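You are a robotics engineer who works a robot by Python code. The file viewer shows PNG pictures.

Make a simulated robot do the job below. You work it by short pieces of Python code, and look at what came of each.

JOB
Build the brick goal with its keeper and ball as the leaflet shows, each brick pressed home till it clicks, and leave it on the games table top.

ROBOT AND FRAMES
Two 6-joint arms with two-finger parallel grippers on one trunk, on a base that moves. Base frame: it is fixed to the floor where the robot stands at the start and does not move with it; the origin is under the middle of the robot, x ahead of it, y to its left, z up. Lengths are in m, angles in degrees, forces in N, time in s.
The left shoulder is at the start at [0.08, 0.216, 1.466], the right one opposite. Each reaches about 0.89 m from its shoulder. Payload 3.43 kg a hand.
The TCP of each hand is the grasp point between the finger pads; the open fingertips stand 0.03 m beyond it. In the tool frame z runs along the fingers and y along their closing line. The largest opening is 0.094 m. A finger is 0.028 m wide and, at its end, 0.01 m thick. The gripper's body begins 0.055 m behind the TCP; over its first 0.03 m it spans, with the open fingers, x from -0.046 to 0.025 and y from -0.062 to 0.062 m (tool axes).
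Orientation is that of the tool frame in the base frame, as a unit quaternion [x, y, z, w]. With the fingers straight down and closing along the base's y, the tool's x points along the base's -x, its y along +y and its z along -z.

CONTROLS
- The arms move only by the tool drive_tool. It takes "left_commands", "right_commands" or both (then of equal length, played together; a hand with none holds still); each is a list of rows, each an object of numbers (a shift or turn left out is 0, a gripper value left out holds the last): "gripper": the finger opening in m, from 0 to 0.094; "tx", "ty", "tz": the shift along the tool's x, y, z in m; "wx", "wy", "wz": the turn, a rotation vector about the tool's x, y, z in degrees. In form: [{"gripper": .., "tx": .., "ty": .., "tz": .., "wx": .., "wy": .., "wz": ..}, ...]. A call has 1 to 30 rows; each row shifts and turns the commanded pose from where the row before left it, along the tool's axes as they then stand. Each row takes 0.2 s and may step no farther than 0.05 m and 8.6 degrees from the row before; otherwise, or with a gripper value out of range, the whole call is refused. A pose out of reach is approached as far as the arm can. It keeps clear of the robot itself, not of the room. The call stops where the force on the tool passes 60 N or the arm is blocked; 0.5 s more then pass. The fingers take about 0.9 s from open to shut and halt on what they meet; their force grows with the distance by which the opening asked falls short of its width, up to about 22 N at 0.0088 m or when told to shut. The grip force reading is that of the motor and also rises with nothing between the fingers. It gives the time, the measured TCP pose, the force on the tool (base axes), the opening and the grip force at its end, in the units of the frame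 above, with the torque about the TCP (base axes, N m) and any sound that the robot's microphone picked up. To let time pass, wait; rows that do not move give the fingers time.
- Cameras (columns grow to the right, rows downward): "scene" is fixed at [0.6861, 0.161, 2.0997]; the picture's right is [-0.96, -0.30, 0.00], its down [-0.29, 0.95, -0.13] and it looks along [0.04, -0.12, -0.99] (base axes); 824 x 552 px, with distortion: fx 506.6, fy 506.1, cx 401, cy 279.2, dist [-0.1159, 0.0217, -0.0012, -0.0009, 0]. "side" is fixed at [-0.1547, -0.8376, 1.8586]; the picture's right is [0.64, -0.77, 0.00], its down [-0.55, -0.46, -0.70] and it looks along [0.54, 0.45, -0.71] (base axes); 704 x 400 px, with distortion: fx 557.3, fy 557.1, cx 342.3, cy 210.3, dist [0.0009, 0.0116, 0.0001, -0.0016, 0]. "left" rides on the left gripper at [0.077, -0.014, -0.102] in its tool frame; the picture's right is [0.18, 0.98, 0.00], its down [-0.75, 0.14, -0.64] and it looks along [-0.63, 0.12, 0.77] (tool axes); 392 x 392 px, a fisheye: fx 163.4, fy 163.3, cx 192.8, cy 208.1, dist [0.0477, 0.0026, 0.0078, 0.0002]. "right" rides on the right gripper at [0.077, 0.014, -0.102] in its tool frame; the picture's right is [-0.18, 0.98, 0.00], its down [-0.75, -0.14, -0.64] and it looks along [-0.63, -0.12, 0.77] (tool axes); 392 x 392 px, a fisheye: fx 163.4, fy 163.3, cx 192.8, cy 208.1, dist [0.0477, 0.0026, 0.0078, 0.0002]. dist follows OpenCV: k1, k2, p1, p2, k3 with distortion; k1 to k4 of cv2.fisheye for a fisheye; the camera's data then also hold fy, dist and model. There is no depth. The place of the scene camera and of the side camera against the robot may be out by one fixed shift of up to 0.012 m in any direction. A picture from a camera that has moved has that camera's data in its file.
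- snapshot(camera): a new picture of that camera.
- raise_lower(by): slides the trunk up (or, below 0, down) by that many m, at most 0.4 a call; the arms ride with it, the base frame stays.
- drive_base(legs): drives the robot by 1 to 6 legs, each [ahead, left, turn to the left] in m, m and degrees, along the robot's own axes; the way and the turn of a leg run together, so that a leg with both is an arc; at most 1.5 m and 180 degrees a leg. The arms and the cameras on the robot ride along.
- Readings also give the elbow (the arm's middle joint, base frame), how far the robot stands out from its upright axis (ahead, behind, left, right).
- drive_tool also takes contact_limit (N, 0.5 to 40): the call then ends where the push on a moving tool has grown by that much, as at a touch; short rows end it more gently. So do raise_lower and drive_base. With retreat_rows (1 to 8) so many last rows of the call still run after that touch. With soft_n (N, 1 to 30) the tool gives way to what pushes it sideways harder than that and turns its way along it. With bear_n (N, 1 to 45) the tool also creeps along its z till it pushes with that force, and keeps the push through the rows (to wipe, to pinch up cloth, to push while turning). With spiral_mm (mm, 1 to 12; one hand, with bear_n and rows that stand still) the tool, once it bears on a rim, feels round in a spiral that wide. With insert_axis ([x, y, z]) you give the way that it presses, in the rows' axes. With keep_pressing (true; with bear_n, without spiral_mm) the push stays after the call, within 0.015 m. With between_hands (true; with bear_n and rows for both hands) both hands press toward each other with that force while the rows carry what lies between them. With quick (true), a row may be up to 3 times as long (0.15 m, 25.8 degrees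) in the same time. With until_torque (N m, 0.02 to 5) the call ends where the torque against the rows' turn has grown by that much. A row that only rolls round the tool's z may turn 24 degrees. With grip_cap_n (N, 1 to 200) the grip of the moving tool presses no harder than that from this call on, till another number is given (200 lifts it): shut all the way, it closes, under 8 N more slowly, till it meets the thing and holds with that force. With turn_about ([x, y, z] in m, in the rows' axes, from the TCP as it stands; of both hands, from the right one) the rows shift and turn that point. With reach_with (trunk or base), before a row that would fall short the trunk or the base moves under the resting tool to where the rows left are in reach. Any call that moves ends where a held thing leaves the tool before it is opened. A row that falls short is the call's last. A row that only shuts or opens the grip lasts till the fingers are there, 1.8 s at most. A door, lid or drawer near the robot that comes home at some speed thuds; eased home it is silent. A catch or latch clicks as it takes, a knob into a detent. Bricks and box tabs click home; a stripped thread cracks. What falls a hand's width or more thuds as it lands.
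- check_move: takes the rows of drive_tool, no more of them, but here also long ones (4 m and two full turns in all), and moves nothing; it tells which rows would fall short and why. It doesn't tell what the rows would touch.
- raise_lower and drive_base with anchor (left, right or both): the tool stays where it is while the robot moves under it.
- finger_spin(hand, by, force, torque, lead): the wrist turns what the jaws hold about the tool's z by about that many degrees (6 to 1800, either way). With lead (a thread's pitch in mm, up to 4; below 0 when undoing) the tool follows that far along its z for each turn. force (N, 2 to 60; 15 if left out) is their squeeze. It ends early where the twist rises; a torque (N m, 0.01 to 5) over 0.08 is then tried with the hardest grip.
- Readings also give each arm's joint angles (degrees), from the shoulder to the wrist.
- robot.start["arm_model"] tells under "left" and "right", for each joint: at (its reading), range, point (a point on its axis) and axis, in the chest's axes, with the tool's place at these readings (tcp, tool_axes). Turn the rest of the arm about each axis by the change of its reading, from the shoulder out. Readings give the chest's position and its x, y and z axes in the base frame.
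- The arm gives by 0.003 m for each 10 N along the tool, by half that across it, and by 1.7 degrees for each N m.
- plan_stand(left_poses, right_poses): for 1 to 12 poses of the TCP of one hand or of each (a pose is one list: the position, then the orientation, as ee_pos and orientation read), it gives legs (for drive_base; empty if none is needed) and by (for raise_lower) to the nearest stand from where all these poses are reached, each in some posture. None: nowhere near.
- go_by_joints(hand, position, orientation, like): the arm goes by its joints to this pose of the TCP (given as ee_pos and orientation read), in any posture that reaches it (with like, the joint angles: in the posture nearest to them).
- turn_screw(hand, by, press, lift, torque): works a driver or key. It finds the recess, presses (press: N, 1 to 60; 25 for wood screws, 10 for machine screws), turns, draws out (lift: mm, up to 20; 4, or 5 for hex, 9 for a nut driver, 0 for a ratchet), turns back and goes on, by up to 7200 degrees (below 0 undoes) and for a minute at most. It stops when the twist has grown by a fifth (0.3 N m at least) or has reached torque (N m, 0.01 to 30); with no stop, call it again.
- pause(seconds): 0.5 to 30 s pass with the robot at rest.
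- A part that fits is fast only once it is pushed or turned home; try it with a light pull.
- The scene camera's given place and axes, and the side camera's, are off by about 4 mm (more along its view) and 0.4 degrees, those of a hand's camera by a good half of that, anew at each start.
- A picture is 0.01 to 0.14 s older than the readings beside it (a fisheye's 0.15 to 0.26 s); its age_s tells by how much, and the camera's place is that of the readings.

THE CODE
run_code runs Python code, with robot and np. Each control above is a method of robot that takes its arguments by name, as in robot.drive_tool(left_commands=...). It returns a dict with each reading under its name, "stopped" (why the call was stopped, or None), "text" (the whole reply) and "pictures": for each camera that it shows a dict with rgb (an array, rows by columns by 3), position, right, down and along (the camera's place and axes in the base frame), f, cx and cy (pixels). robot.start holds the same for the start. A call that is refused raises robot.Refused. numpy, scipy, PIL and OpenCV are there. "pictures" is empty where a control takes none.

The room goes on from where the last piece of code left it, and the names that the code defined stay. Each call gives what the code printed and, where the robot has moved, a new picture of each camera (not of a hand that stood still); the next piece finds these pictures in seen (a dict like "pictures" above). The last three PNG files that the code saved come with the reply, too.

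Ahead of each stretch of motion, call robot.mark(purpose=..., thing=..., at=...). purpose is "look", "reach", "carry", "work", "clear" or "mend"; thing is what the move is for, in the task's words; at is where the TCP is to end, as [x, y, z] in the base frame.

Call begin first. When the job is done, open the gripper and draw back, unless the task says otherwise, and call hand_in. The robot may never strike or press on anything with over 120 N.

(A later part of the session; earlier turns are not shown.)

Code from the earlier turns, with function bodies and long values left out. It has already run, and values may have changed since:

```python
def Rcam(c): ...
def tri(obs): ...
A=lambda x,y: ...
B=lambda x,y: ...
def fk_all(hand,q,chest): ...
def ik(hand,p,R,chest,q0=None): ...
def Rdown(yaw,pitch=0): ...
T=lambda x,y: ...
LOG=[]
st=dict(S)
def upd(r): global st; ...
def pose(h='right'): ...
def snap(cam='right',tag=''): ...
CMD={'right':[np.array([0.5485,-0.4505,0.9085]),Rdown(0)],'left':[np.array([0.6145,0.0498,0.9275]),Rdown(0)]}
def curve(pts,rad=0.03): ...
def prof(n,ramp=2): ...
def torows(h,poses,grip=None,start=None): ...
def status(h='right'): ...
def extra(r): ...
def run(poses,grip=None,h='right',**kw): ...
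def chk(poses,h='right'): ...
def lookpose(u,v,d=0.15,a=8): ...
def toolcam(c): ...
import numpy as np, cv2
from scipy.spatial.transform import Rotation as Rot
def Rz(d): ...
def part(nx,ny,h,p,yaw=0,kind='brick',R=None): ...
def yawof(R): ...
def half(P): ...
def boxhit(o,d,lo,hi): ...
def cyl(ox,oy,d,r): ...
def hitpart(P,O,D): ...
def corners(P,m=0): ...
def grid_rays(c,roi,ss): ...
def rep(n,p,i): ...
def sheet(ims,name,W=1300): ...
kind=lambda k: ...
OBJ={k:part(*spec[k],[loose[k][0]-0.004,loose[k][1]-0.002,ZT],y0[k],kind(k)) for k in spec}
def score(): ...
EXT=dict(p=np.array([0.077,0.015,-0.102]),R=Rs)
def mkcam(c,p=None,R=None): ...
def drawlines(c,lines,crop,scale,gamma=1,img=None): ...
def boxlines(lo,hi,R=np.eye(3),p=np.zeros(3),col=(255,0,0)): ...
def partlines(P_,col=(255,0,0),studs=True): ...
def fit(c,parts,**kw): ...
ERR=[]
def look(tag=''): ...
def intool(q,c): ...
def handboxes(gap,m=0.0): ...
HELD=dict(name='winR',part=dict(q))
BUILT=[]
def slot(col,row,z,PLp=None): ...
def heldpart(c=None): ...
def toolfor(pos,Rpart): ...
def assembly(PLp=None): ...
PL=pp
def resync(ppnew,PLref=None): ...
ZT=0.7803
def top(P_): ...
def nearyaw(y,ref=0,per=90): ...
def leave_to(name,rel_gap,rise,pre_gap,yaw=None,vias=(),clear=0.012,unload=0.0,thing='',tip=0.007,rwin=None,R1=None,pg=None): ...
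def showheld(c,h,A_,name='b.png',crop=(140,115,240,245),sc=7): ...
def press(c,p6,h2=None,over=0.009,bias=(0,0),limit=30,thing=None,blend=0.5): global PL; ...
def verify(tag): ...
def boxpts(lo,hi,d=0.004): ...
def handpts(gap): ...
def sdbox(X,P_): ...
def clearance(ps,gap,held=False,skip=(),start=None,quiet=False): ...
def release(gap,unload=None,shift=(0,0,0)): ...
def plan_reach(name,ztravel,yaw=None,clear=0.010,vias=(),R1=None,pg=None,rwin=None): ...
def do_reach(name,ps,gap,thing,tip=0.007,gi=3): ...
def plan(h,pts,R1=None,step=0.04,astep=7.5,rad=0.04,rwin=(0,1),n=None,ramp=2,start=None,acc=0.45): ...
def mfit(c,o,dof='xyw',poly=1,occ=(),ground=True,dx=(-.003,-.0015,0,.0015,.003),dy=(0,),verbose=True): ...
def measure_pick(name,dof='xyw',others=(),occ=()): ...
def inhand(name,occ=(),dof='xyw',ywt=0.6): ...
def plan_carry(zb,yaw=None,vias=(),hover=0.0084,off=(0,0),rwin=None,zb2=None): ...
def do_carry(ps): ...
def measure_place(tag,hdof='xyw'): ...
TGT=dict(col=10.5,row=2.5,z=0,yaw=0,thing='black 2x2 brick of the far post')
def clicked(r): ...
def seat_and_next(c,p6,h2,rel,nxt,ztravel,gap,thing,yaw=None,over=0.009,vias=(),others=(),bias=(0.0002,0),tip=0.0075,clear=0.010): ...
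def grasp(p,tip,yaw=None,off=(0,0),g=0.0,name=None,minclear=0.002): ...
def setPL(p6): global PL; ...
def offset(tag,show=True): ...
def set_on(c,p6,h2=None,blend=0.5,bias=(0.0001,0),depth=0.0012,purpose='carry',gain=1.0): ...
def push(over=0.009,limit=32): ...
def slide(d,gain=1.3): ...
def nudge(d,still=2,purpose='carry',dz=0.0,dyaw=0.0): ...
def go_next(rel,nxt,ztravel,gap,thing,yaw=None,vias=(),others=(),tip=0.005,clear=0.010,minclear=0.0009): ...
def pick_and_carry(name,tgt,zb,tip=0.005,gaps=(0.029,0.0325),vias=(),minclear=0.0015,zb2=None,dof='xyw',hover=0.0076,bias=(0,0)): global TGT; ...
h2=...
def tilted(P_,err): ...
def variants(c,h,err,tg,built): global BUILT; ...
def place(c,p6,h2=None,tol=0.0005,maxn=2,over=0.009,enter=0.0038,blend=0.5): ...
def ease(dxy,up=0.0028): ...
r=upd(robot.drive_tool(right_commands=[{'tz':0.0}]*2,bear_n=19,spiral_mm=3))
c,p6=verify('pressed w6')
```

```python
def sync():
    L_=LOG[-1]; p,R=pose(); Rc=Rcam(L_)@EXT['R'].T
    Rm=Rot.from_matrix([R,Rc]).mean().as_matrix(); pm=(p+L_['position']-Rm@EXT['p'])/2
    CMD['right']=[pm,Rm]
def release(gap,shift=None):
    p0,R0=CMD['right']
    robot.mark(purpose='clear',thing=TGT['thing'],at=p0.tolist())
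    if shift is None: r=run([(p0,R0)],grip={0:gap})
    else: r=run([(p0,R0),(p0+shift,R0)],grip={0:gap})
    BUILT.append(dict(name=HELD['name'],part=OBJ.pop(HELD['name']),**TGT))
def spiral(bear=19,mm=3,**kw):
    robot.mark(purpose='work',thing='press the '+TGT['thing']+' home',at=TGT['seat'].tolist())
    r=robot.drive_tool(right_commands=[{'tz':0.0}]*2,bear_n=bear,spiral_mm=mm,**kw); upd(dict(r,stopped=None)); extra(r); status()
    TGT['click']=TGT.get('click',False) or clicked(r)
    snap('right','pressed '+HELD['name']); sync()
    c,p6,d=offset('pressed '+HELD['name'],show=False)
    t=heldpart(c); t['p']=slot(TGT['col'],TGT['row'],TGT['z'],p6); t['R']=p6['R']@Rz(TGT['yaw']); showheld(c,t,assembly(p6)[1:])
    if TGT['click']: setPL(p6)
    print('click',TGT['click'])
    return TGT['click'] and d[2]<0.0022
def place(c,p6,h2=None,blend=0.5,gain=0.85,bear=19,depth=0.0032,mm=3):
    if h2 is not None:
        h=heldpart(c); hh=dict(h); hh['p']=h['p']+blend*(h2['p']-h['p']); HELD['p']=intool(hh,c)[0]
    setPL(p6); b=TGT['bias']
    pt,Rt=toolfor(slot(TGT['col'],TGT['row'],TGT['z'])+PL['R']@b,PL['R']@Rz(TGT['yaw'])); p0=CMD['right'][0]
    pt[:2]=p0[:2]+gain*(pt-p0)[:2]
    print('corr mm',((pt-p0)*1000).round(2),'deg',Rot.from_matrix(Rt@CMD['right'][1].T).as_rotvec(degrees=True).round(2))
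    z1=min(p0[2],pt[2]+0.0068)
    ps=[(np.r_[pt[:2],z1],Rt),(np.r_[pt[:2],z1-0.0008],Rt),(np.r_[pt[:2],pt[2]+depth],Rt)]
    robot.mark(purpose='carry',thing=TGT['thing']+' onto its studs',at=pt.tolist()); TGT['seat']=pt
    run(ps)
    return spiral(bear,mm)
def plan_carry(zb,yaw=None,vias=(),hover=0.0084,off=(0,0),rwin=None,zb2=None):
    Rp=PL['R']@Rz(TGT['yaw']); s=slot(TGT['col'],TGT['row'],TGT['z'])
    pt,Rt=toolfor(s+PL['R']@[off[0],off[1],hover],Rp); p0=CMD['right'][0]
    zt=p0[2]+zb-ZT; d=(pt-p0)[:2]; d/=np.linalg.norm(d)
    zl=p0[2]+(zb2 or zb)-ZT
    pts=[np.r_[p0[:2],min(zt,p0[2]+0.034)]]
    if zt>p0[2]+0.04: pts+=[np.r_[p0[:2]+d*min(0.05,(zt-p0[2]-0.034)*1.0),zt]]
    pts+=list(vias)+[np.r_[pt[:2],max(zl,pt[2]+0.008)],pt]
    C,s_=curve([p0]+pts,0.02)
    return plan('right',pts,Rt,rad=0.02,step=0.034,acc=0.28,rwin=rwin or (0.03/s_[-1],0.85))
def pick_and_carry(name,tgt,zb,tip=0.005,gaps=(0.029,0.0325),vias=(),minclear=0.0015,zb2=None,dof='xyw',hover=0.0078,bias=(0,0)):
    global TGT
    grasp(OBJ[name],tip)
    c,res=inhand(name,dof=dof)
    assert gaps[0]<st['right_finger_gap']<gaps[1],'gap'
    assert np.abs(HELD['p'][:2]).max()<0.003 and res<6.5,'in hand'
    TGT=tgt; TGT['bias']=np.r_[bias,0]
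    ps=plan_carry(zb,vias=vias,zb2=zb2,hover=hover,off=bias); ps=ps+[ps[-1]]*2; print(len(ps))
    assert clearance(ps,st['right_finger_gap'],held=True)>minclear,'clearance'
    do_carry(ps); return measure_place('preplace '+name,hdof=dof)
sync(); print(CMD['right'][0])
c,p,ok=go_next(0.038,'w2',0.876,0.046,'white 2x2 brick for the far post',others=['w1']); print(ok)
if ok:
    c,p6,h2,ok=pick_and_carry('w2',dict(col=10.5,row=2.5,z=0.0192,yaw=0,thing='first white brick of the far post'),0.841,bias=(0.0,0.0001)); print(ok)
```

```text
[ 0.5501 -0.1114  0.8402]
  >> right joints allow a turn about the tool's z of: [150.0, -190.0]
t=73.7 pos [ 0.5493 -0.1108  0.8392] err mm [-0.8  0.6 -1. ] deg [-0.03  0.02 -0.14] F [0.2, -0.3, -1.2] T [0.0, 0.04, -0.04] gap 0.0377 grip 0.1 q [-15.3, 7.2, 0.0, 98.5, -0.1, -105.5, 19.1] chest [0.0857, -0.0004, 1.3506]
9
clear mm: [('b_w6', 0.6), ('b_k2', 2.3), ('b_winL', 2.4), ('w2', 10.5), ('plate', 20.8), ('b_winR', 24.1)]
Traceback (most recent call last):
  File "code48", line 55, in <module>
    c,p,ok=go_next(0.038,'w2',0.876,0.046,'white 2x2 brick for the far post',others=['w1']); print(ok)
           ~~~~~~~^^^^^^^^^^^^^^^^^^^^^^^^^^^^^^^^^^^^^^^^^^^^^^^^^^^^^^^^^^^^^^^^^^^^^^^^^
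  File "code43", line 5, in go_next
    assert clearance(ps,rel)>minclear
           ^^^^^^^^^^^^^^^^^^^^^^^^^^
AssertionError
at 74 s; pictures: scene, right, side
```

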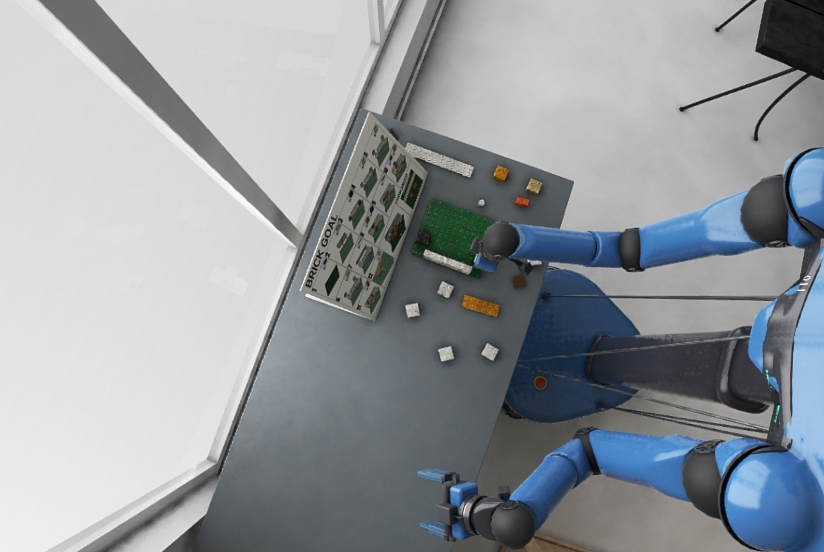

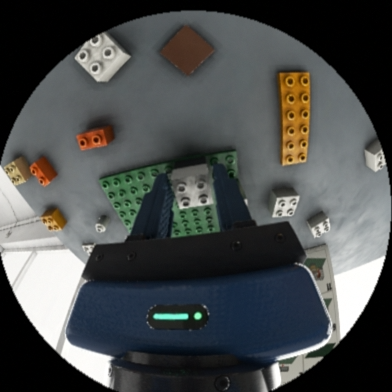

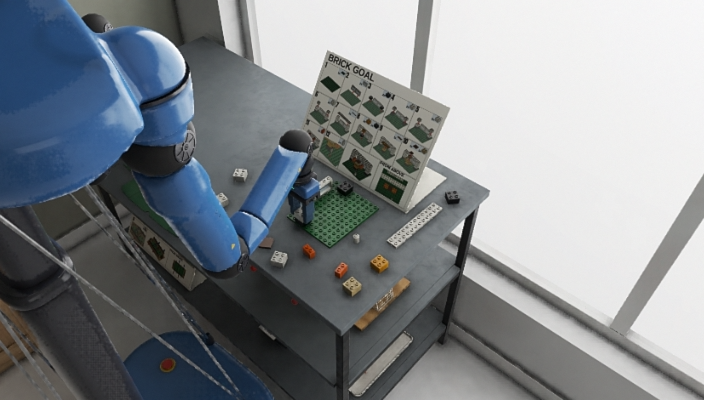

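```python
def reach_next(rel,nxt,ztravel,gap,thing,yaw=None,vias=(),others=(),tip=0.005,clear=0.010,dof='xyw'):
    c0=clearance([tuple(CMD['right'])],rel,quiet=True)
    for k in range(5):
        ps=plan_reach(nxt,ztravel+0.003*k,yaw=yaw,vias=vias,clear=clear); ps=ps+[ps[-1]]
        cl_=clearance(ps,rel)
        if cl_>min(0.002,c0-0.0003): break
    else: raise AssertionError('no clear path')
    k=next(i for i,(p,_) in enumerate(ps) if p[2]>ztravel-0.004)
    do_reach(nxt,ps,gap,thing,gi=k+2,tip=tip)
    return measure_pick(nxt,others=others,dof=dof)
def go_next(rel,*a,**k):
    release(rel); return reach_next(rel,*a,**k)
c,p,ok=reach_next(0.038,'w2',0.879,0.046,'white 2x2 brick for the far post',others=['w1']); print(ok)
if ok:
    c,p6,h2,ok=pick_and_carry('w2',dict(col=10.5,row=2.5,z=0.0192,yaw=0,thing='first white brick of the far post'),0.841,bias=(0.0,0.0001)); print(ok)
```

```text
clear mm: [('b_w6', 1.0), ('b_k2', 2.3), ('b_winL', 2.7), ('w2', 10.5), ('plate', 20.9), ('b_winR', 24.4)]
clear mm: [('b_w6', 1.3), ('b_k2', 2.4), ('b_winL', 3.0), ('w2', 10.5), ('plate', 20.9), ('b_winR', 24.4)]
clear mm: [('b_w6', 1.5), ('b_k2', 2.2), ('b_winL', 3.3), ('w2', 10.5), ('plate', 20.8), ('b_winR', 24.7)]
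  >> right joints allow a turn about the tool's z of: [140.0, -200.0]
t=75.9 pos [ 0.6168 -0.0087  0.8452] err mm [ 0.  -1.5  1.3] deg [ 0.11 -0.12 -0.16] F [-1.1, 0.6, -0.9] T [0.04, -0.02, 0.0] gap 0.0457 grip 0.1 q [-24.8, 23.3, 0.0, 76.5, 0.0, -99.8, 32.3] chest [0.0853, -0.0002, 1.3505]
pose err [ 0.19 -1.12  1.15  0.08 -0.12 -0.03]
w2 p [615.28  -7.28 780.3 ] yaw -7.15 tilt [0. 0.] res 3.21 sd [0.05 0.04 0.18] last 0.01
   free z p [616.69  -7.73 777.63] yaw -7.11 tilt [0. 0.] res 2.98 sd [0.21 0.08 0.16 0.39] last 0.06
shift mm 1.5
  w1 p [679.87  67.28 780.3 ] yaw 27.63 tilt [0. 0.] res 3.65 sd [0.07 0.05 0.24] last 0.01
True
clear mm: [('w2', 6.8), ('b_winL', 22.8), ('b_winR', 25.3), ('plate', 27.8), ('arms', 37.8), ('w1', 43.8)]
  >> right joints allow a turn about the tool's z of: [140.0, -200.0]
t=77.9 pos [ 0.6146 -0.0077  0.8153] err mm [-0.7 -0.4  0. ] deg [0.01 0.11 0.16] F [-0.1, 0.1, 2.7] T [0.01, -0.01, 0.01] gap 0.0307 grip 22.4 q [-24.9, 23.1, 0.0, 71.6, 0.0, -94.6, 31.9] chest [0.0852, -0.0001, 1.3505]
pose err [-0.32 -1.01  0.7   0.1   0.01  0.16]
w2 held p [616.55  -7.53 780.3 ] yaw -6.84 tilt [0. 0.] res 2.53 sd [0.04 0.04 0.22] last 0.01
   free z p [616.72  -7.58 780.06] yaw -6.83 tilt [0. 0.] res 2.53 sd [0.27 0.09 0.22 0.38] last 0.01
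in tool [-1.29 -0.1  35.  ] yaw vs aim 0.31
13
clear mm: [('b_k1', 3.4), ('b_winR', 5.2), ('b_winL', 11.7), ('plate', 22.6), ('arms', 34.8), ('leaflet', 39.0)]
  >> right joints allow a turn about the tool's z of: [150.0, -180.0]
t=80.6 pos [ 0.7092 -0.1235  0.849 ] err mm [-0.3 -0.8  1.1] deg [ 0.11 -0.   -0.18] F [-0.2, 0.7, -0.1] T [-0.04, -0.01, 0.04] gap 0.0307 grip 22.3 q [-9.6, 33.8, 0.0, 59.8, 0.1, -93.6, 13.6] chest [0.0854, -0.0002, 1.3505]
pose err [-0.3  -1.37  0.71  0.11  0.01 -0.18]
plate6 p [ 629.03 -147.71  780.38] yaw -3.34 tilt [0.02 0.42] res 3.89 sd [0.02 0.03 0.08 0.08 0.06 0.02] last 0.0
slot moved [0.03 2.78 0.61] held-slot [-0.02 -2.68  7.19] n 20833
held seen-pred [ 0.08 -0.03  0.  ] yaw 0.43 res 3.1
True
at 81 s; pictures: scene, right, side, a.png, c.png, b.png
```

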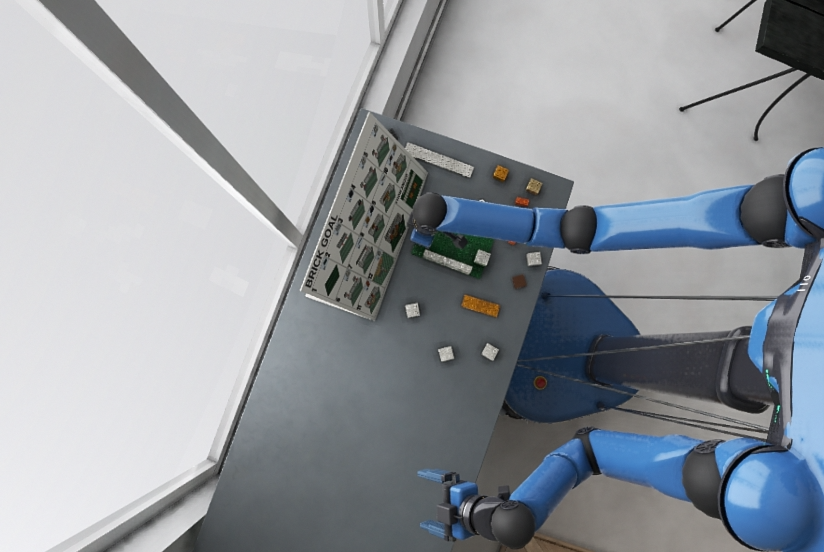

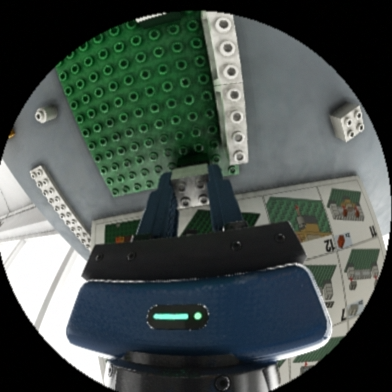

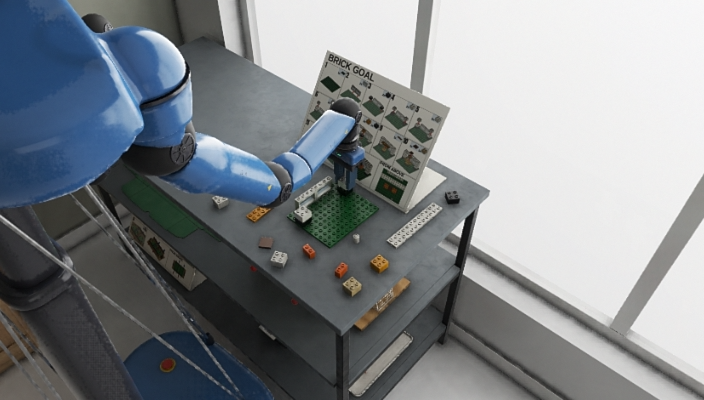

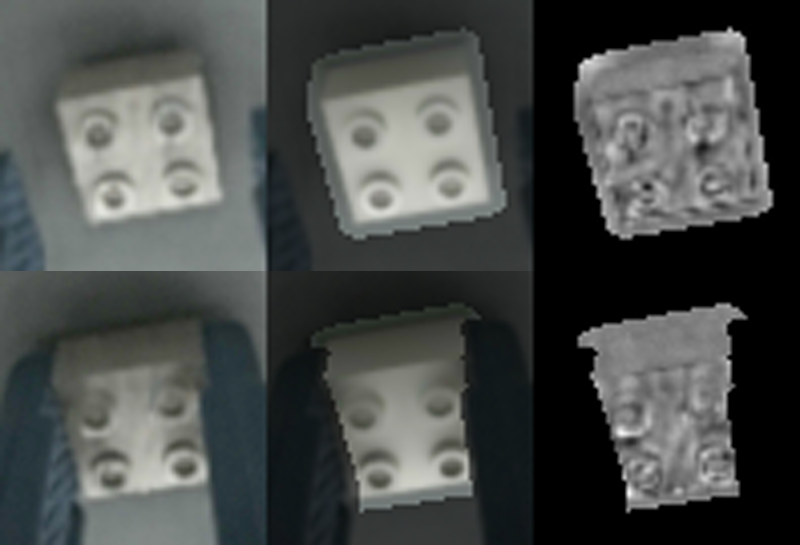

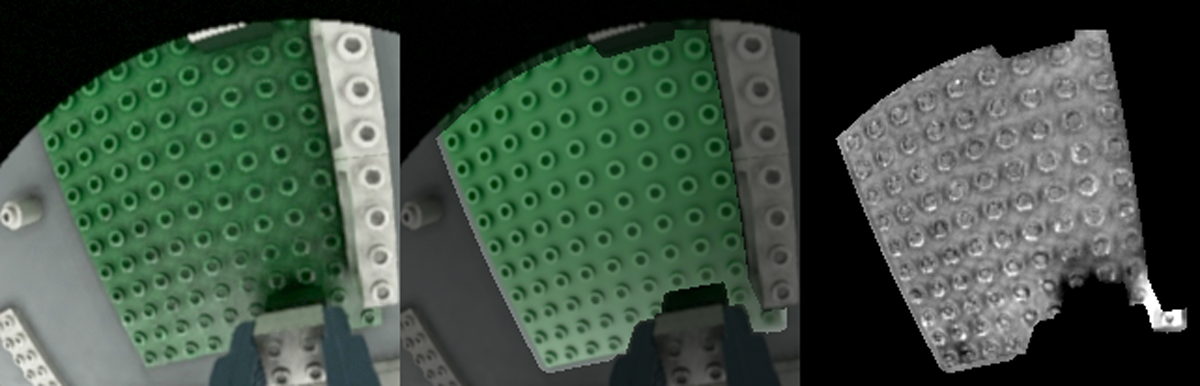

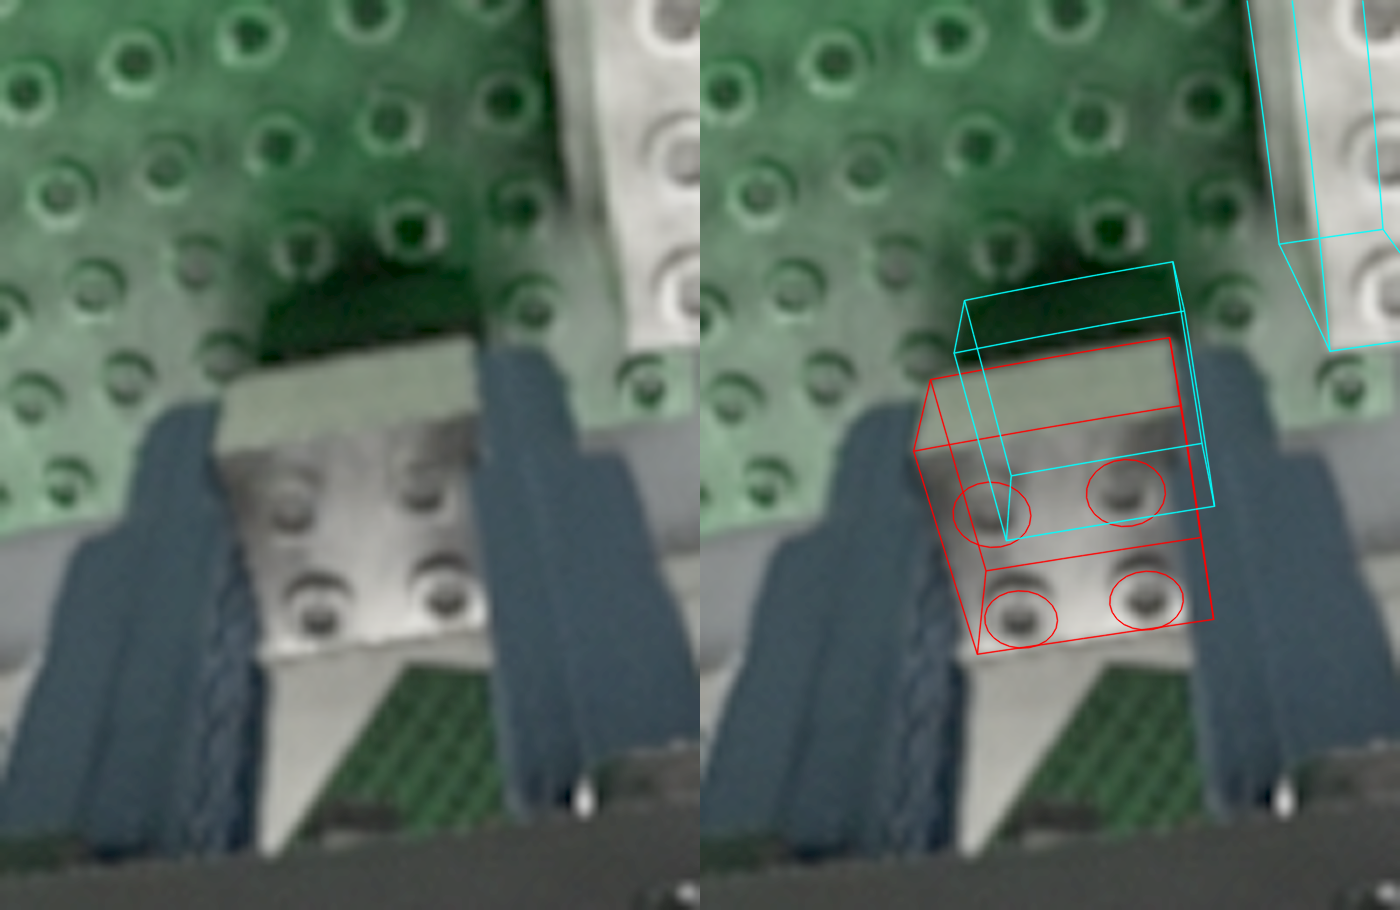

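```python
def place(c,p6,h2=None,blend=0.5,k=0.8,bear=19,depth=0.0032,mm=3):
    if h2 is not None:
        h=heldpart(c); hh=dict(h); hh['p']=h['p']+blend*(h2['p']-h['p']); HELD['p']=intool(hh,c)[0]
    setPL(p6); b=TGT['bias']
    pt,Rt=toolfor(slot(TGT['col'],TGT['row'],TGT['z'])+PL['R']@b,PL['R']@Rz(TGT['yaw'])); p0=CMD['right'][0]
    pt[:2]+=k*ERR[-1][:2]/1000*[0.5,1]
    print('corr mm',((pt-p0)*1000).round(2),'deg',Rot.from_matrix(Rt@CMD['right'][1].T).as_rotvec(degrees=True).round(2))
    z1=min(p0[2],pt[2]+0.0068)
    ps=[(np.r_[pt[:2],z1],Rt),(np.r_[pt[:2],z1-0.0008],Rt),(np.r_[pt[:2],pt[2]+depth],Rt)]
    robot.mark(purpose='carry',thing=TGT['thing']+' onto its studs',at=pt.tolist()); TGT['seat']=pt
    run(ps); offset('touch '+HELD['name'],show=False)
    return spiral(bear,mm)
ok=place(c,p6,h2)
if ok:
    c,p,ok=go_next(0.039,'w1',0.882,0.046,'second white brick for the far post'); print(ok)
if ok:
    c,p6,h2,ok=pick_and_carry('w1',dict(col=10.5,row=2.5,z=0.0384,yaw=0,thing='second white brick of the far post'),0.842,bias=(0.0,0.0001)); print(ok)
```

```text
corr mm [-0.13  1.69 -7.19] deg [-0.   -0.    0.31]
  >> right joints allow a turn about the tool's z of: [150.0, -180.0]
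t=81.5 pos [ 0.7088 -0.1216  0.8438] err mm [-0.5 -0.6 -0.1] deg [ 0.    0.11 -0.02] F [-0.4, 0.3, 0.6] T [0.01, 0.0, 0.0] gap 0.0307 grip 21.5 q [-9.9, 33.9, 0.0, 59.0, 0.1, -92.8, 13.3] chest [0.0852, 0.0, 1.3505]
pose err [-0.32 -0.66  0.5   0.09  0.01  0.06]
held-slot [-0.47 -0.38  4.94] yaw 0.22 res 3.7 n 20988
  >> right joints allow a turn about the tool's z of: [150.0, -180.0] | the right tool went since the first touch: [0.0029, 0.0021, -0.0033] | heard: click | stopped in row 2 (right hand): it sank and bears again, or is held from two sides; the commanded pose is now the measured one
t=98.0 pos [ 0.7117 -0.1179  0.8414] err mm [ 2.4  3.1 -2.5] deg [-0.11  0.   -0.83] F [1.7, 0.2, 2.8] T [-0.01, 0.06, -0.01] gap 0.0307 grip 22.2 q [-10.1, 34.6, 0.0, 57.2, -0.1, -91.8, 14.3] chest [0.0855, -0.0001, 1.3503]
pose err [0. 0. 0. 0. 0. 0.]
held-slot [-0.27  0.29  0.52] yaw 0.64 res 3.8 n 21520
click True
  >> right joints allow a turn about the tool's z of: [150.0, -180.0]
t=98.7 pos [ 0.7114 -0.1197  0.8394] err mm [-0.3 -0.9 -1.7] deg [-0.05  0.02 -0.07] F [-0.9, 1.2, 1.0] T [0.01, 0.01, -0.04] gap 0.0384 grip 0.1 q [-10.1, 34.7, 0.0, 56.8, -0.1, -91.5, 14.3] chest [0.0856, -0.0002, 1.3505]
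clear mm: [('b_winR', 1.9), ('b_w2', 2.7), ('b_k1', 3.8), ('w1', 10.6), ('plate', 21.4), ('leaflet', 39.1)]
clear mm: [('b_winR', 2.2), ('b_w2', 3.0), ('b_k1', 3.7), ('w1', 10.6), ('plate', 21.2), ('leaflet', 39.0)]
  >> right joints allow a turn about the tool's z of: [170.0, -170.0]
t=101.3 pos [0.6781 0.0675 0.8414] err mm [-1.8  0.2 -2.5] deg [-0.14  0.08 -0.33] F [0.1, -1.0, 0.3] T [-0.04, 0.02, -0.02] gap 0.0457 grip 0.0 q [-28.9, 42.7, 0.0, 42.7, -0.1, -85.5, 1.4] chest [0.0853, 0.0, 1.3505]
pose err [-0.93  0.33 -2.2  -0.1   0.02 -0.2 ]
w1 p [683.55  67.56 780.3 ] yaw 28.12 tilt [0. 0.] res 3.38 sd [0.05 0.04 0.18] last 0.03
   free z p [683.63  67.58 780.15] yaw 28.07 tilt [0. 0.] res 3.36 sd [0.24 0.08 0.18 0.44] last 0.04
shift mm 3.7
True
clear mm: [('w1', 6.5), ('leaflet', 50.7), ('b_winR', 81.4), ('w3', 82.0), ('b_winL', 94.3), ('plate', 99.1)]
  >> right joints allow a turn about the tool's z of: [170.0, -170.0]
t=103.1 pos [0.6832 0.0665 0.8138] err mm [-0.3 -1.1 -1.5] deg [-0.11 -0.03 -0.25] F [0.8, 0.8, -1.0] T [-0.03, -0.03, -0.01] gap 0.0314 grip 21.7 q [-28.8, 47.3, 0.0, 28.6, -0.1, -76.1, 0.8] chest [0.0854, -0.0001, 1.3505]
pose err [-0.26 -0.27 -1.45 -0.07  0.03 -0.17]
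w1 held p [684.43  67.25 780.3 ] yaw 27.9 tilt [0. 0.] res 4.11 sd [0.06 0.05 0.26] last 0.02
   free z p [683.6   66.98 781.53] yaw 27.73 tilt [0. 0.] res 4.08 sd [0.32 0.11 0.25 0.47] last 0.01
in tool [-0.64 -0.69 35.  ] yaw vs aim -0.22
13
clear mm: [('b_w2', 3.4), ('b_winR', 10.2), ('b_k1', 22.6), ('plate', 41.8), ('leaflet', 46.2), ('b_winL', 50.2)]
  >> right joints allow a turn about the tool's z of: [150.0, -180.0]
t=105.8 pos [ 0.7138 -0.1191  0.8655] err mm [ 1.  -0.6 -2.1] deg [-0.11  0.    0.13] F [-0.8, 0.0, -0.9] T [-0.03, -0.01, -0.03] gap 0.0314 grip 22.9 q [-10.2, 34.8, 0.0, 61.2, 0.0, -96.1, 14.6] chest [0.0855, 0.0, 1.3505]
pose err [ 0.8  -0.5  -1.75 -0.06  0.06  0.2 ]
plate6 p [ 630.39 -145.74  782.08] yaw -4.84 tilt [-0.15  0.3 ] res 3.36 sd [0.02 0.03 0.1  0.1  0.07 0.02] last 0.0
slot moved [-0.66 -1.02  2.21] held-slot [0.67 1.12 5.59] n 18260
held seen-pred [0.15 0.14 0.  ] yaw 0.85 res 4.0
True
at 106 s; pictures: scene, right, side, a.png, c.png, b.png
```

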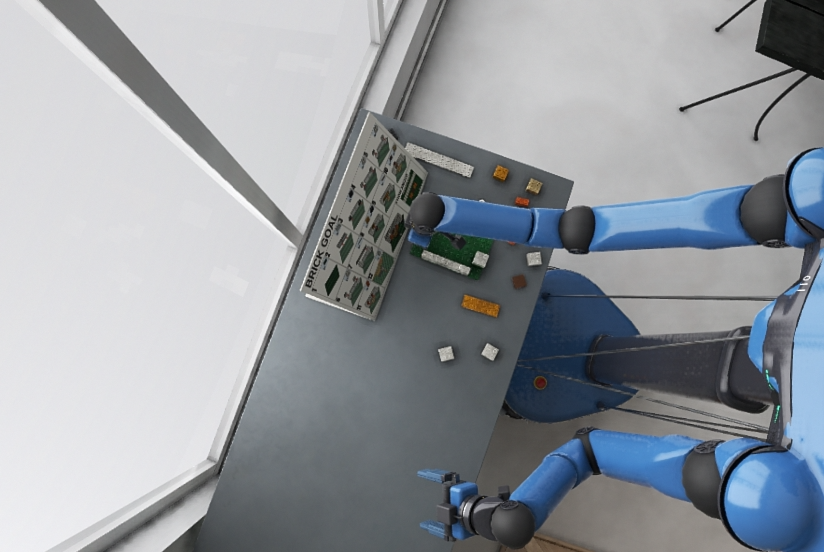

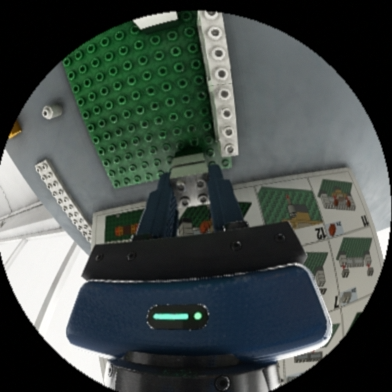

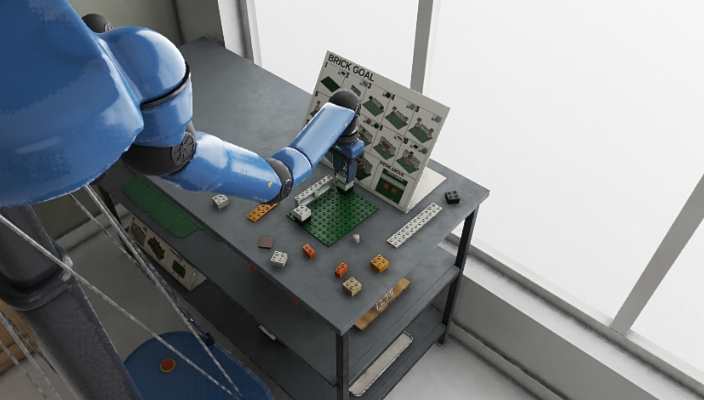

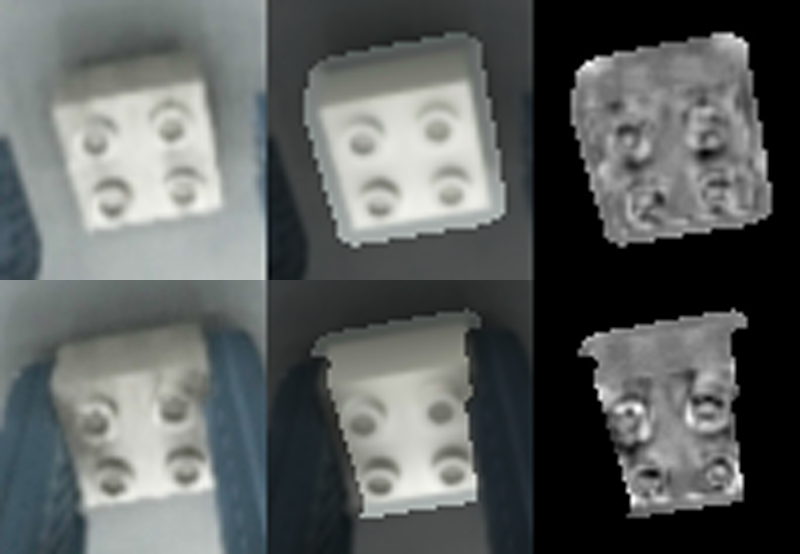

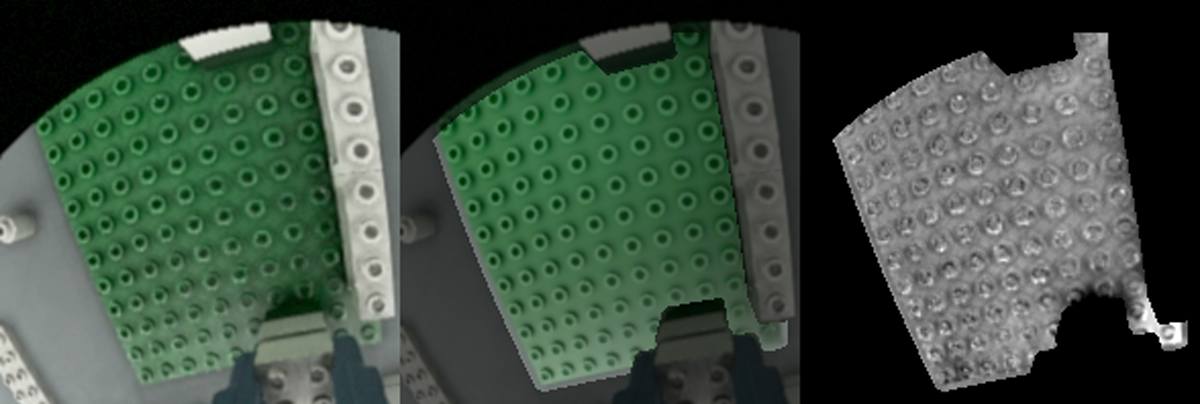

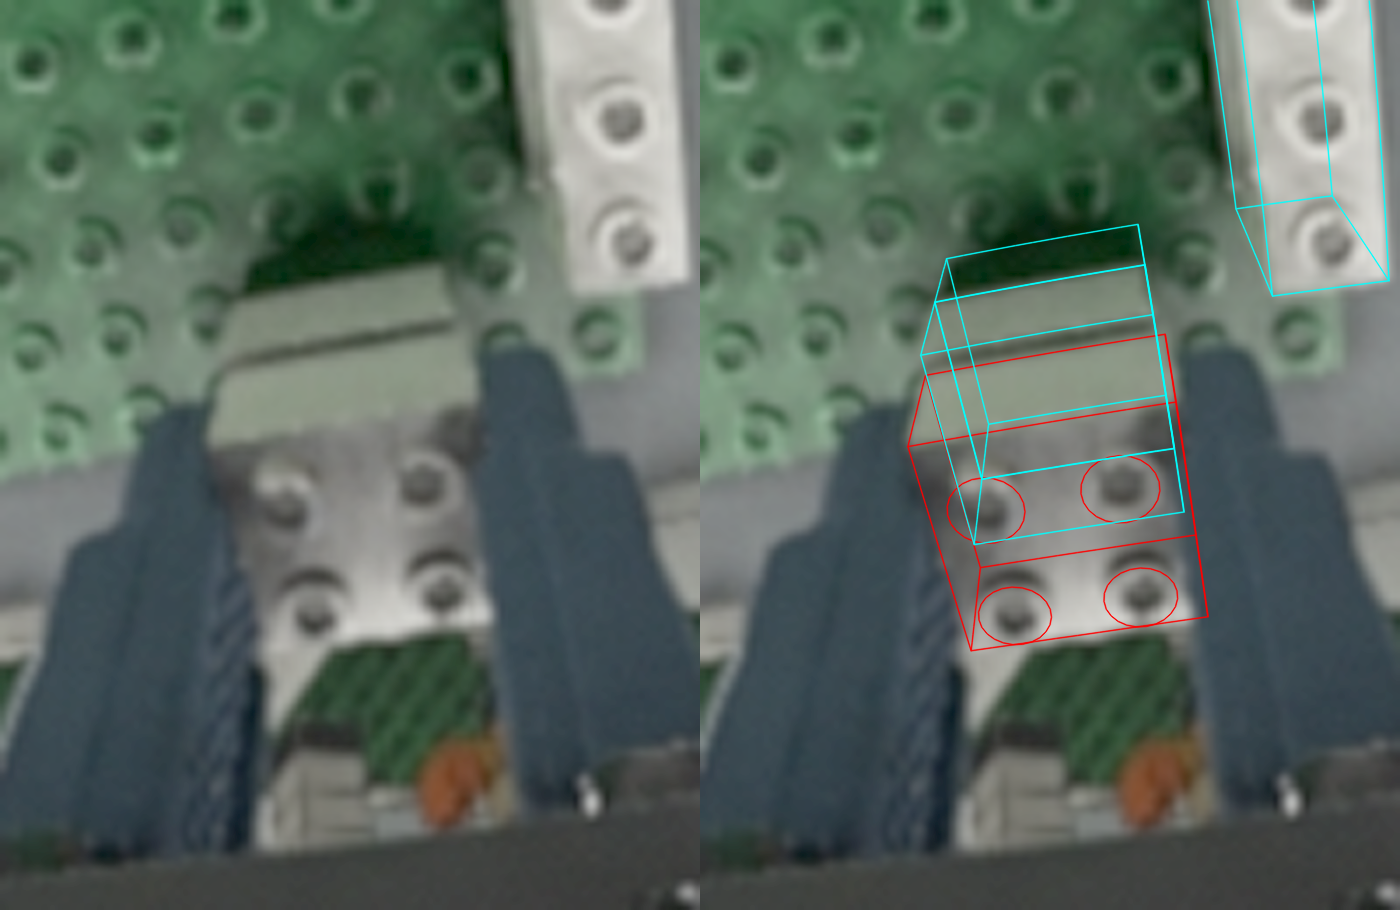

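```python
def rehold(dz):
    L_=[l for l in LOG if l['tag']=='grasp '+HELD['name']][-1]; cg=mkcam(L_,L_['cmd'][0]+[0,0,dz],L_['cmd'][1]); o=dict(HELD['part']); o['p']=np.r_[o['p'][:2],ZT]
    (q,),i=fit(cg,[o],dof='xyw',it=8,blur0=0.8,poly=2); HELD['p']=intool(q,cg)[0]; print('in tool',(HELD['p']*1000).round(2))
rehold(-0.0015); CMD['right'][0]=CMD['right'][0]+[0,0,-0.0017]
c,p6,d=offset('preplace w1 b',show=False)
def place(c,p6,h2=None,blend=0.5,k=0.8,over=0.005,bear=19,mm=3,auto=True):
    if h2 is not None:
        h=heldpart(c); hh=dict(h); hh['p']=h['p']+blend*(h2['p']-h['p']); HELD['p']=intool(hh,c)[0]
    setPL(p6); b=TGT['bias']
    pt,Rt=toolfor(slot(TGT['col'],TGT['row'],TGT['z'])+PL['R']@b,PL['R']@Rz(TGT['yaw'])); p0=CMD['right'][0]
    pt[:2]+=k*ERR[-1][:2]/1000*[0.5,1]
    print('corr mm',((pt-p0)*1000).round(2),'deg',Rot.from_matrix(Rt@CMD['right'][1].T).as_rotvec(degrees=True).round(2))
    z1=min(p0[2],pt[2]+0.0068); TGT['seat']=pt
    robot.mark(purpose='carry',thing=TGT['thing']+' onto its studs',at=pt.tolist())
    run([(np.r_[pt[:2],z1],Rt)]*2+[(np.r_[pt[:2],z1-0.0003],Rt)])
    c,p6,d=offset('aim '+HELD['name'],show=False); e=d-PL['R']@b
    if np.linalg.norm(e[:2])>0.00035:
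        pt[:2]-=e[:2]*0.9; ps=[(np.r_[pt[:2],z1-0.0003],Rt)]*2
    else: ps=[]
    pt[2]=CMD['right'][0][2]-d[2]; TGT['seat']=pt
    ps+=[(np.r_[pt[:2],pt[2]+z],Rt) for z in (0.004,0.0015,-0.001,-over*0.65,-over,-over)]
    robot.mark(purpose='work',thing='press the '+TGT['thing']+' home',at=pt.tolist())
    r=run(ps,contact_limit=28); TGT['click']=clicked(r); assert not r['stopped']
    c,p6=verify('pressed '+HELD['name']); print('click',TGT['click'])
    TGT['loaded']=True
    return TGT['click']
def release(gap,shift=None):
    p0,R0=CMD['right']; ps=[]
    if TGT.get('loaded'): p0=np.r_[p0[:2],TGT['seat'][2]-0.0003]; ps=[(p0,R0)]
    robot.mark(purpose='clear',thing=TGT['thing'],at=p0.tolist())
    n=len(ps); ps.append((p0,R0))
    if shift is not None: ps.append((p0+shift,R0))
    r=run(ps,grip={n:gap})
    BUILT.append(dict(name=HELD['name'],part=OBJ.pop(HELD['name']),**TGT))
ok=place(c,p6)
```

```text
in tool [ 0.41 -0.49 33.5 ]
pose err [ 0.8  -0.5  -0.05 -0.06  0.06  0.2 ]
held-slot [-0.35  1.41  7.07] yaw 0.11 res 3.5 n 18263
corr mm [ 0.68 -1.71 -7.07] deg [ 0.    0.   -0.11]
  >> right joints allow a turn about the tool's z of: [150.0, -180.0]
t=106.5 pos [ 0.7144 -0.1189  0.8656] err mm [0.9 1.3 0.3] deg [-0.11  0.    0.24] F [-0.4, -0.5, -1.1] T [-0.01, 0.0, 0.01] gap 0.0314 grip 22.2 q [-10.0, 34.9, 0.0, 61.0, 0.0, -96.0, 14.3] chest [0.0854, -0.0002, 1.3505]
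pose err [ 0.85  0.69  0.36 -0.03  0.07  0.26]
held-slot [ 0.24 -0.57  6.58] yaw 0.18 res 3.5 n 18418
  >> right joints allow a turn about the tool's z of: [150.0, -180.0] | heard: click
t=108.4 pos [ 0.7138 -0.1193  0.8568] err mm [0.6 0.3 3.1] deg [-0.22  0.12  0.24] F [-2.7, -0.2, 8.5] T [-0.05, 0.07, 0.04] gap 0.0314 grip 22.2 q [-10.1, 35.0, 0.0, 59.4, 0.0, -94.6, 14.4] chest [0.085, -0.0, 1.3515]
grip-slot [ 0.3  -0.06  0.31] seen-slot [-0.73  0.28  1.9 ] yaw 1.26
click True
at 108 s; pictures: scene, right, side, b.png
```

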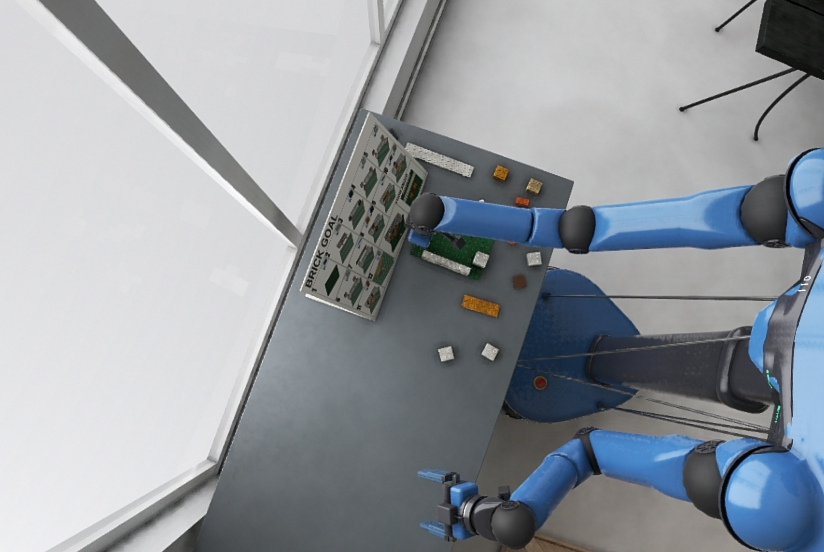

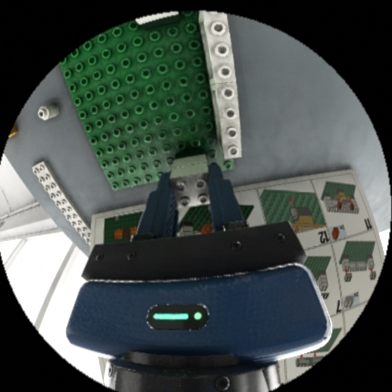

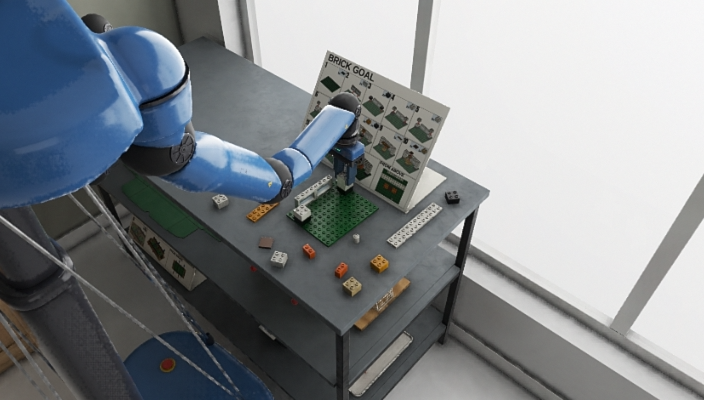

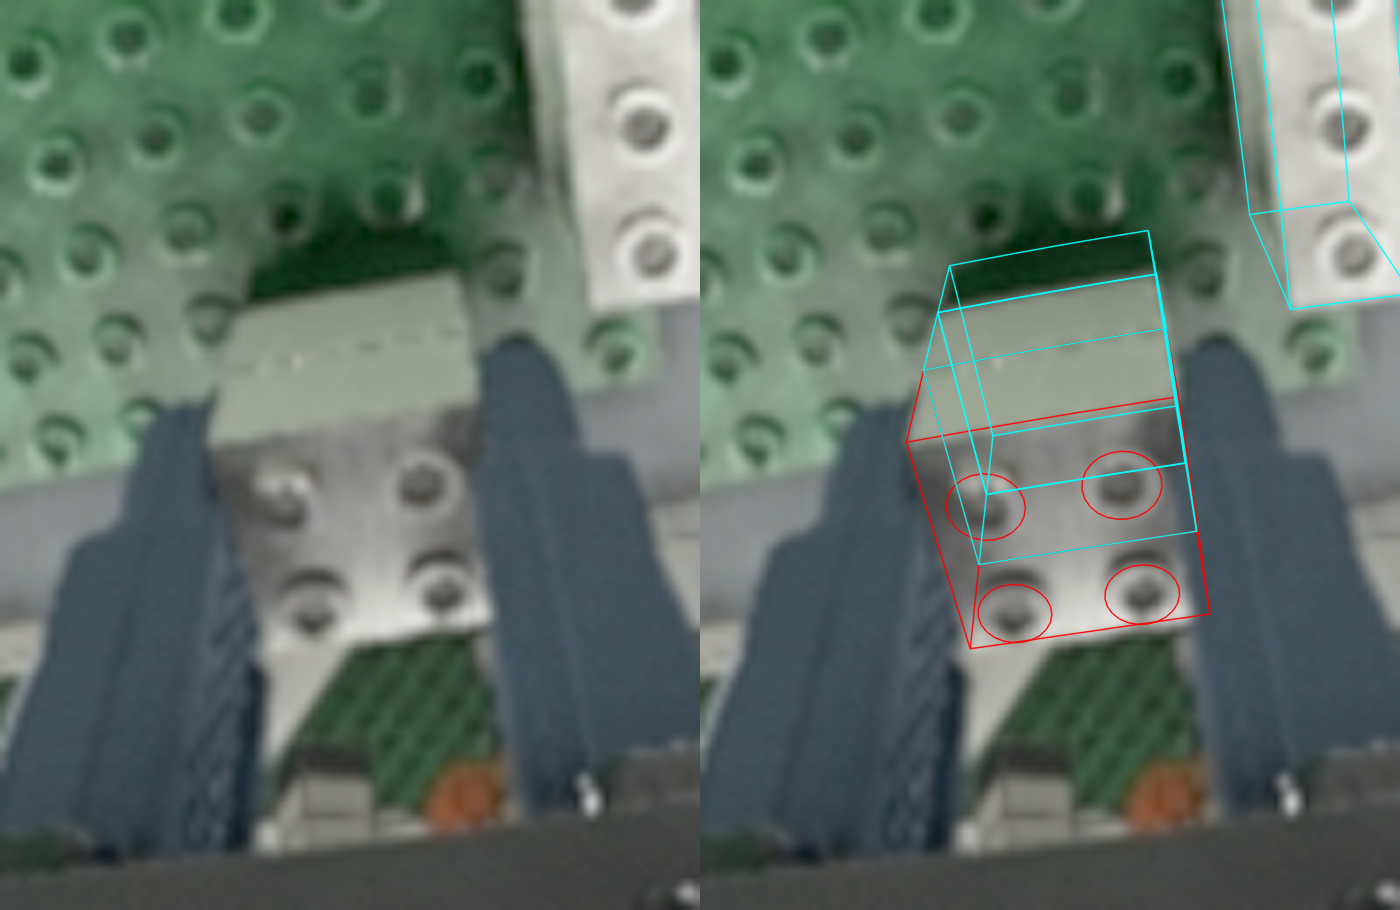

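```python
c,p,ok=go_next(0.042,'w3',0.892,0.046,'second white brick for the near post',others=['w4']); print(ok)
if ok:
    c,p6,h2,ok=pick_and_carry('w3',dict(col=0.5,row=2.5,z=0.0384,yaw=0,thing='second white brick of the near post'),0.842,bias=(0.0001,0.0006)); print(ok)
```

```text
>> right joints allow a turn about the tool's z of: [150.0, -180.0]
t=109.3 pos [ 0.7136 -0.1195  0.8563] err mm [ 0.4  0.1 -2.1] deg [-0.11  0.12  0.01] F [0.3, -0.1, -1.2] T [0.01, 0.0, 0.04] gap 0.042 grip 0.0 q [-10.1, 34.8, 0.0, 59.8, -0.1, -94.7, 14.7] chest [0.0855, 0.0002, 1.3503]
clear mm: [('b_winR', 2.5), ('b_w1', 2.6), ('b_w2', 4.2), ('w3', 11.2), ('b_k1', 19.4), ('b_winL', 36.4)]
  >> right joints allow a turn about the tool's z of: [160.0, -180.0]
t=112.5 pos [0.5661 0.1489 0.8455] err mm [-0.5 -0.3  1.6] deg [-0.14  0.08 -0.09] F [-1.0, -0.8, -0.6] T [-0.03, -0.01, 0.0] gap 0.0462 grip 0.0 q [-42.3, 32.1, 0.0, 62.0, 0.0, -94.4, 11.5] chest [0.0856, 0.0002, 1.3503]
pose err [ 0.76 -0.01  1.45 -0.12  0.14 -0.11]
w3 p [566.83 146.98 780.3 ] yaw 31.02 tilt [0. 0.] res 3.69 sd [0.05 0.04 0.19] last 0.01
   free z p [567.83 147.3  778.35] yaw 31.15 tilt [0. 0.] res 3.48 sd [0.23 0.08 0.18 0.44] last 0.02
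shift mm 2.2
  w4 p [462.43 110.82 780.3 ] yaw -11.29 tilt [0. 0.] res 5.31 sd [0.03 0.02 0.11] last 0.0
True
clear mm: [('w3', 6.7), ('w4', 71.6), ('arms', 89.3), ('b_winL', 145.9), ('plate', 161.8), ('b_winR', 163.4)]
  >> right joints allow a turn about the tool's z of: [160.0, -180.0]
t=114.4 pos [0.5657 0.1473 0.8163] err mm [-1.1  0.3  1. ] deg [-0.06  0.22  0.2 ] F [-0.9, -0.3, -0.3] T [0.0, -0.01, -0.03] gap 0.0306 grip 22.2 q [-42.1, 32.2, 0.0, 57.0, 0.0, -89.3, 10.9] chest [0.0854, 0.0002, 1.3503]
pose err [-0.92  0.18  1.25 -0.05  0.19  0.2 ]
w3 held p [568.15 147.36 780.3 ] yaw 30.67 tilt [0. 0.] res 3.35 sd [0.04 0.03 0.18] last 0.01
   free z p [568.56 147.53 779.65] yaw 30.7 tilt [0. 0.] res 3.34 sd [0.23 0.09 0.18 0.34] last 0.1
in tool [-1.32 -0.35 35.  ] yaw vs aim -0.35
15
clear mm: [('b_w6', 3.4), ('b_winL', 10.7), ('b_k2', 22.6), ('plate', 41.8), ('arms', 50.8), ('b_winR', 65.3)]
  >> right joints allow a turn about the tool's z of: [150.0, -190.0]
t=117.5 pos [ 0.5519 -0.1061  0.867 ] err mm [-0.2 -0.3 -1.1] deg [0.01 0.23 0.05] F [-0.2, 0.2, 0.1] T [0.0, -0.02, -0.04] gap 0.0306 grip 22.4 q [-15.9, 8.7, 0.0, 101.6, 0.2, -110.5, 20.4] chest [0.0854, 0.0003, 1.3503]
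pose err [-0.6  -0.37  0.61  0.1   0.18  0.11]
plate6 p [ 631.69 -146.37  778.79] yaw -5.0 tilt [-0.39  0.36] res 4.0 sd [0.14 0.15 0.24 0.17 0.17 0.08] last 0.03
slot moved [ 1.23 -0.38 -2.46] held-slot [-1.08  0.97 10.26] n 4103
held seen-pred [0.07 0.12 0.  ] yaw 0.29 res 4.0
True
at 118 s; pictures: scene, right, side, a.png, c.png, b.png
```

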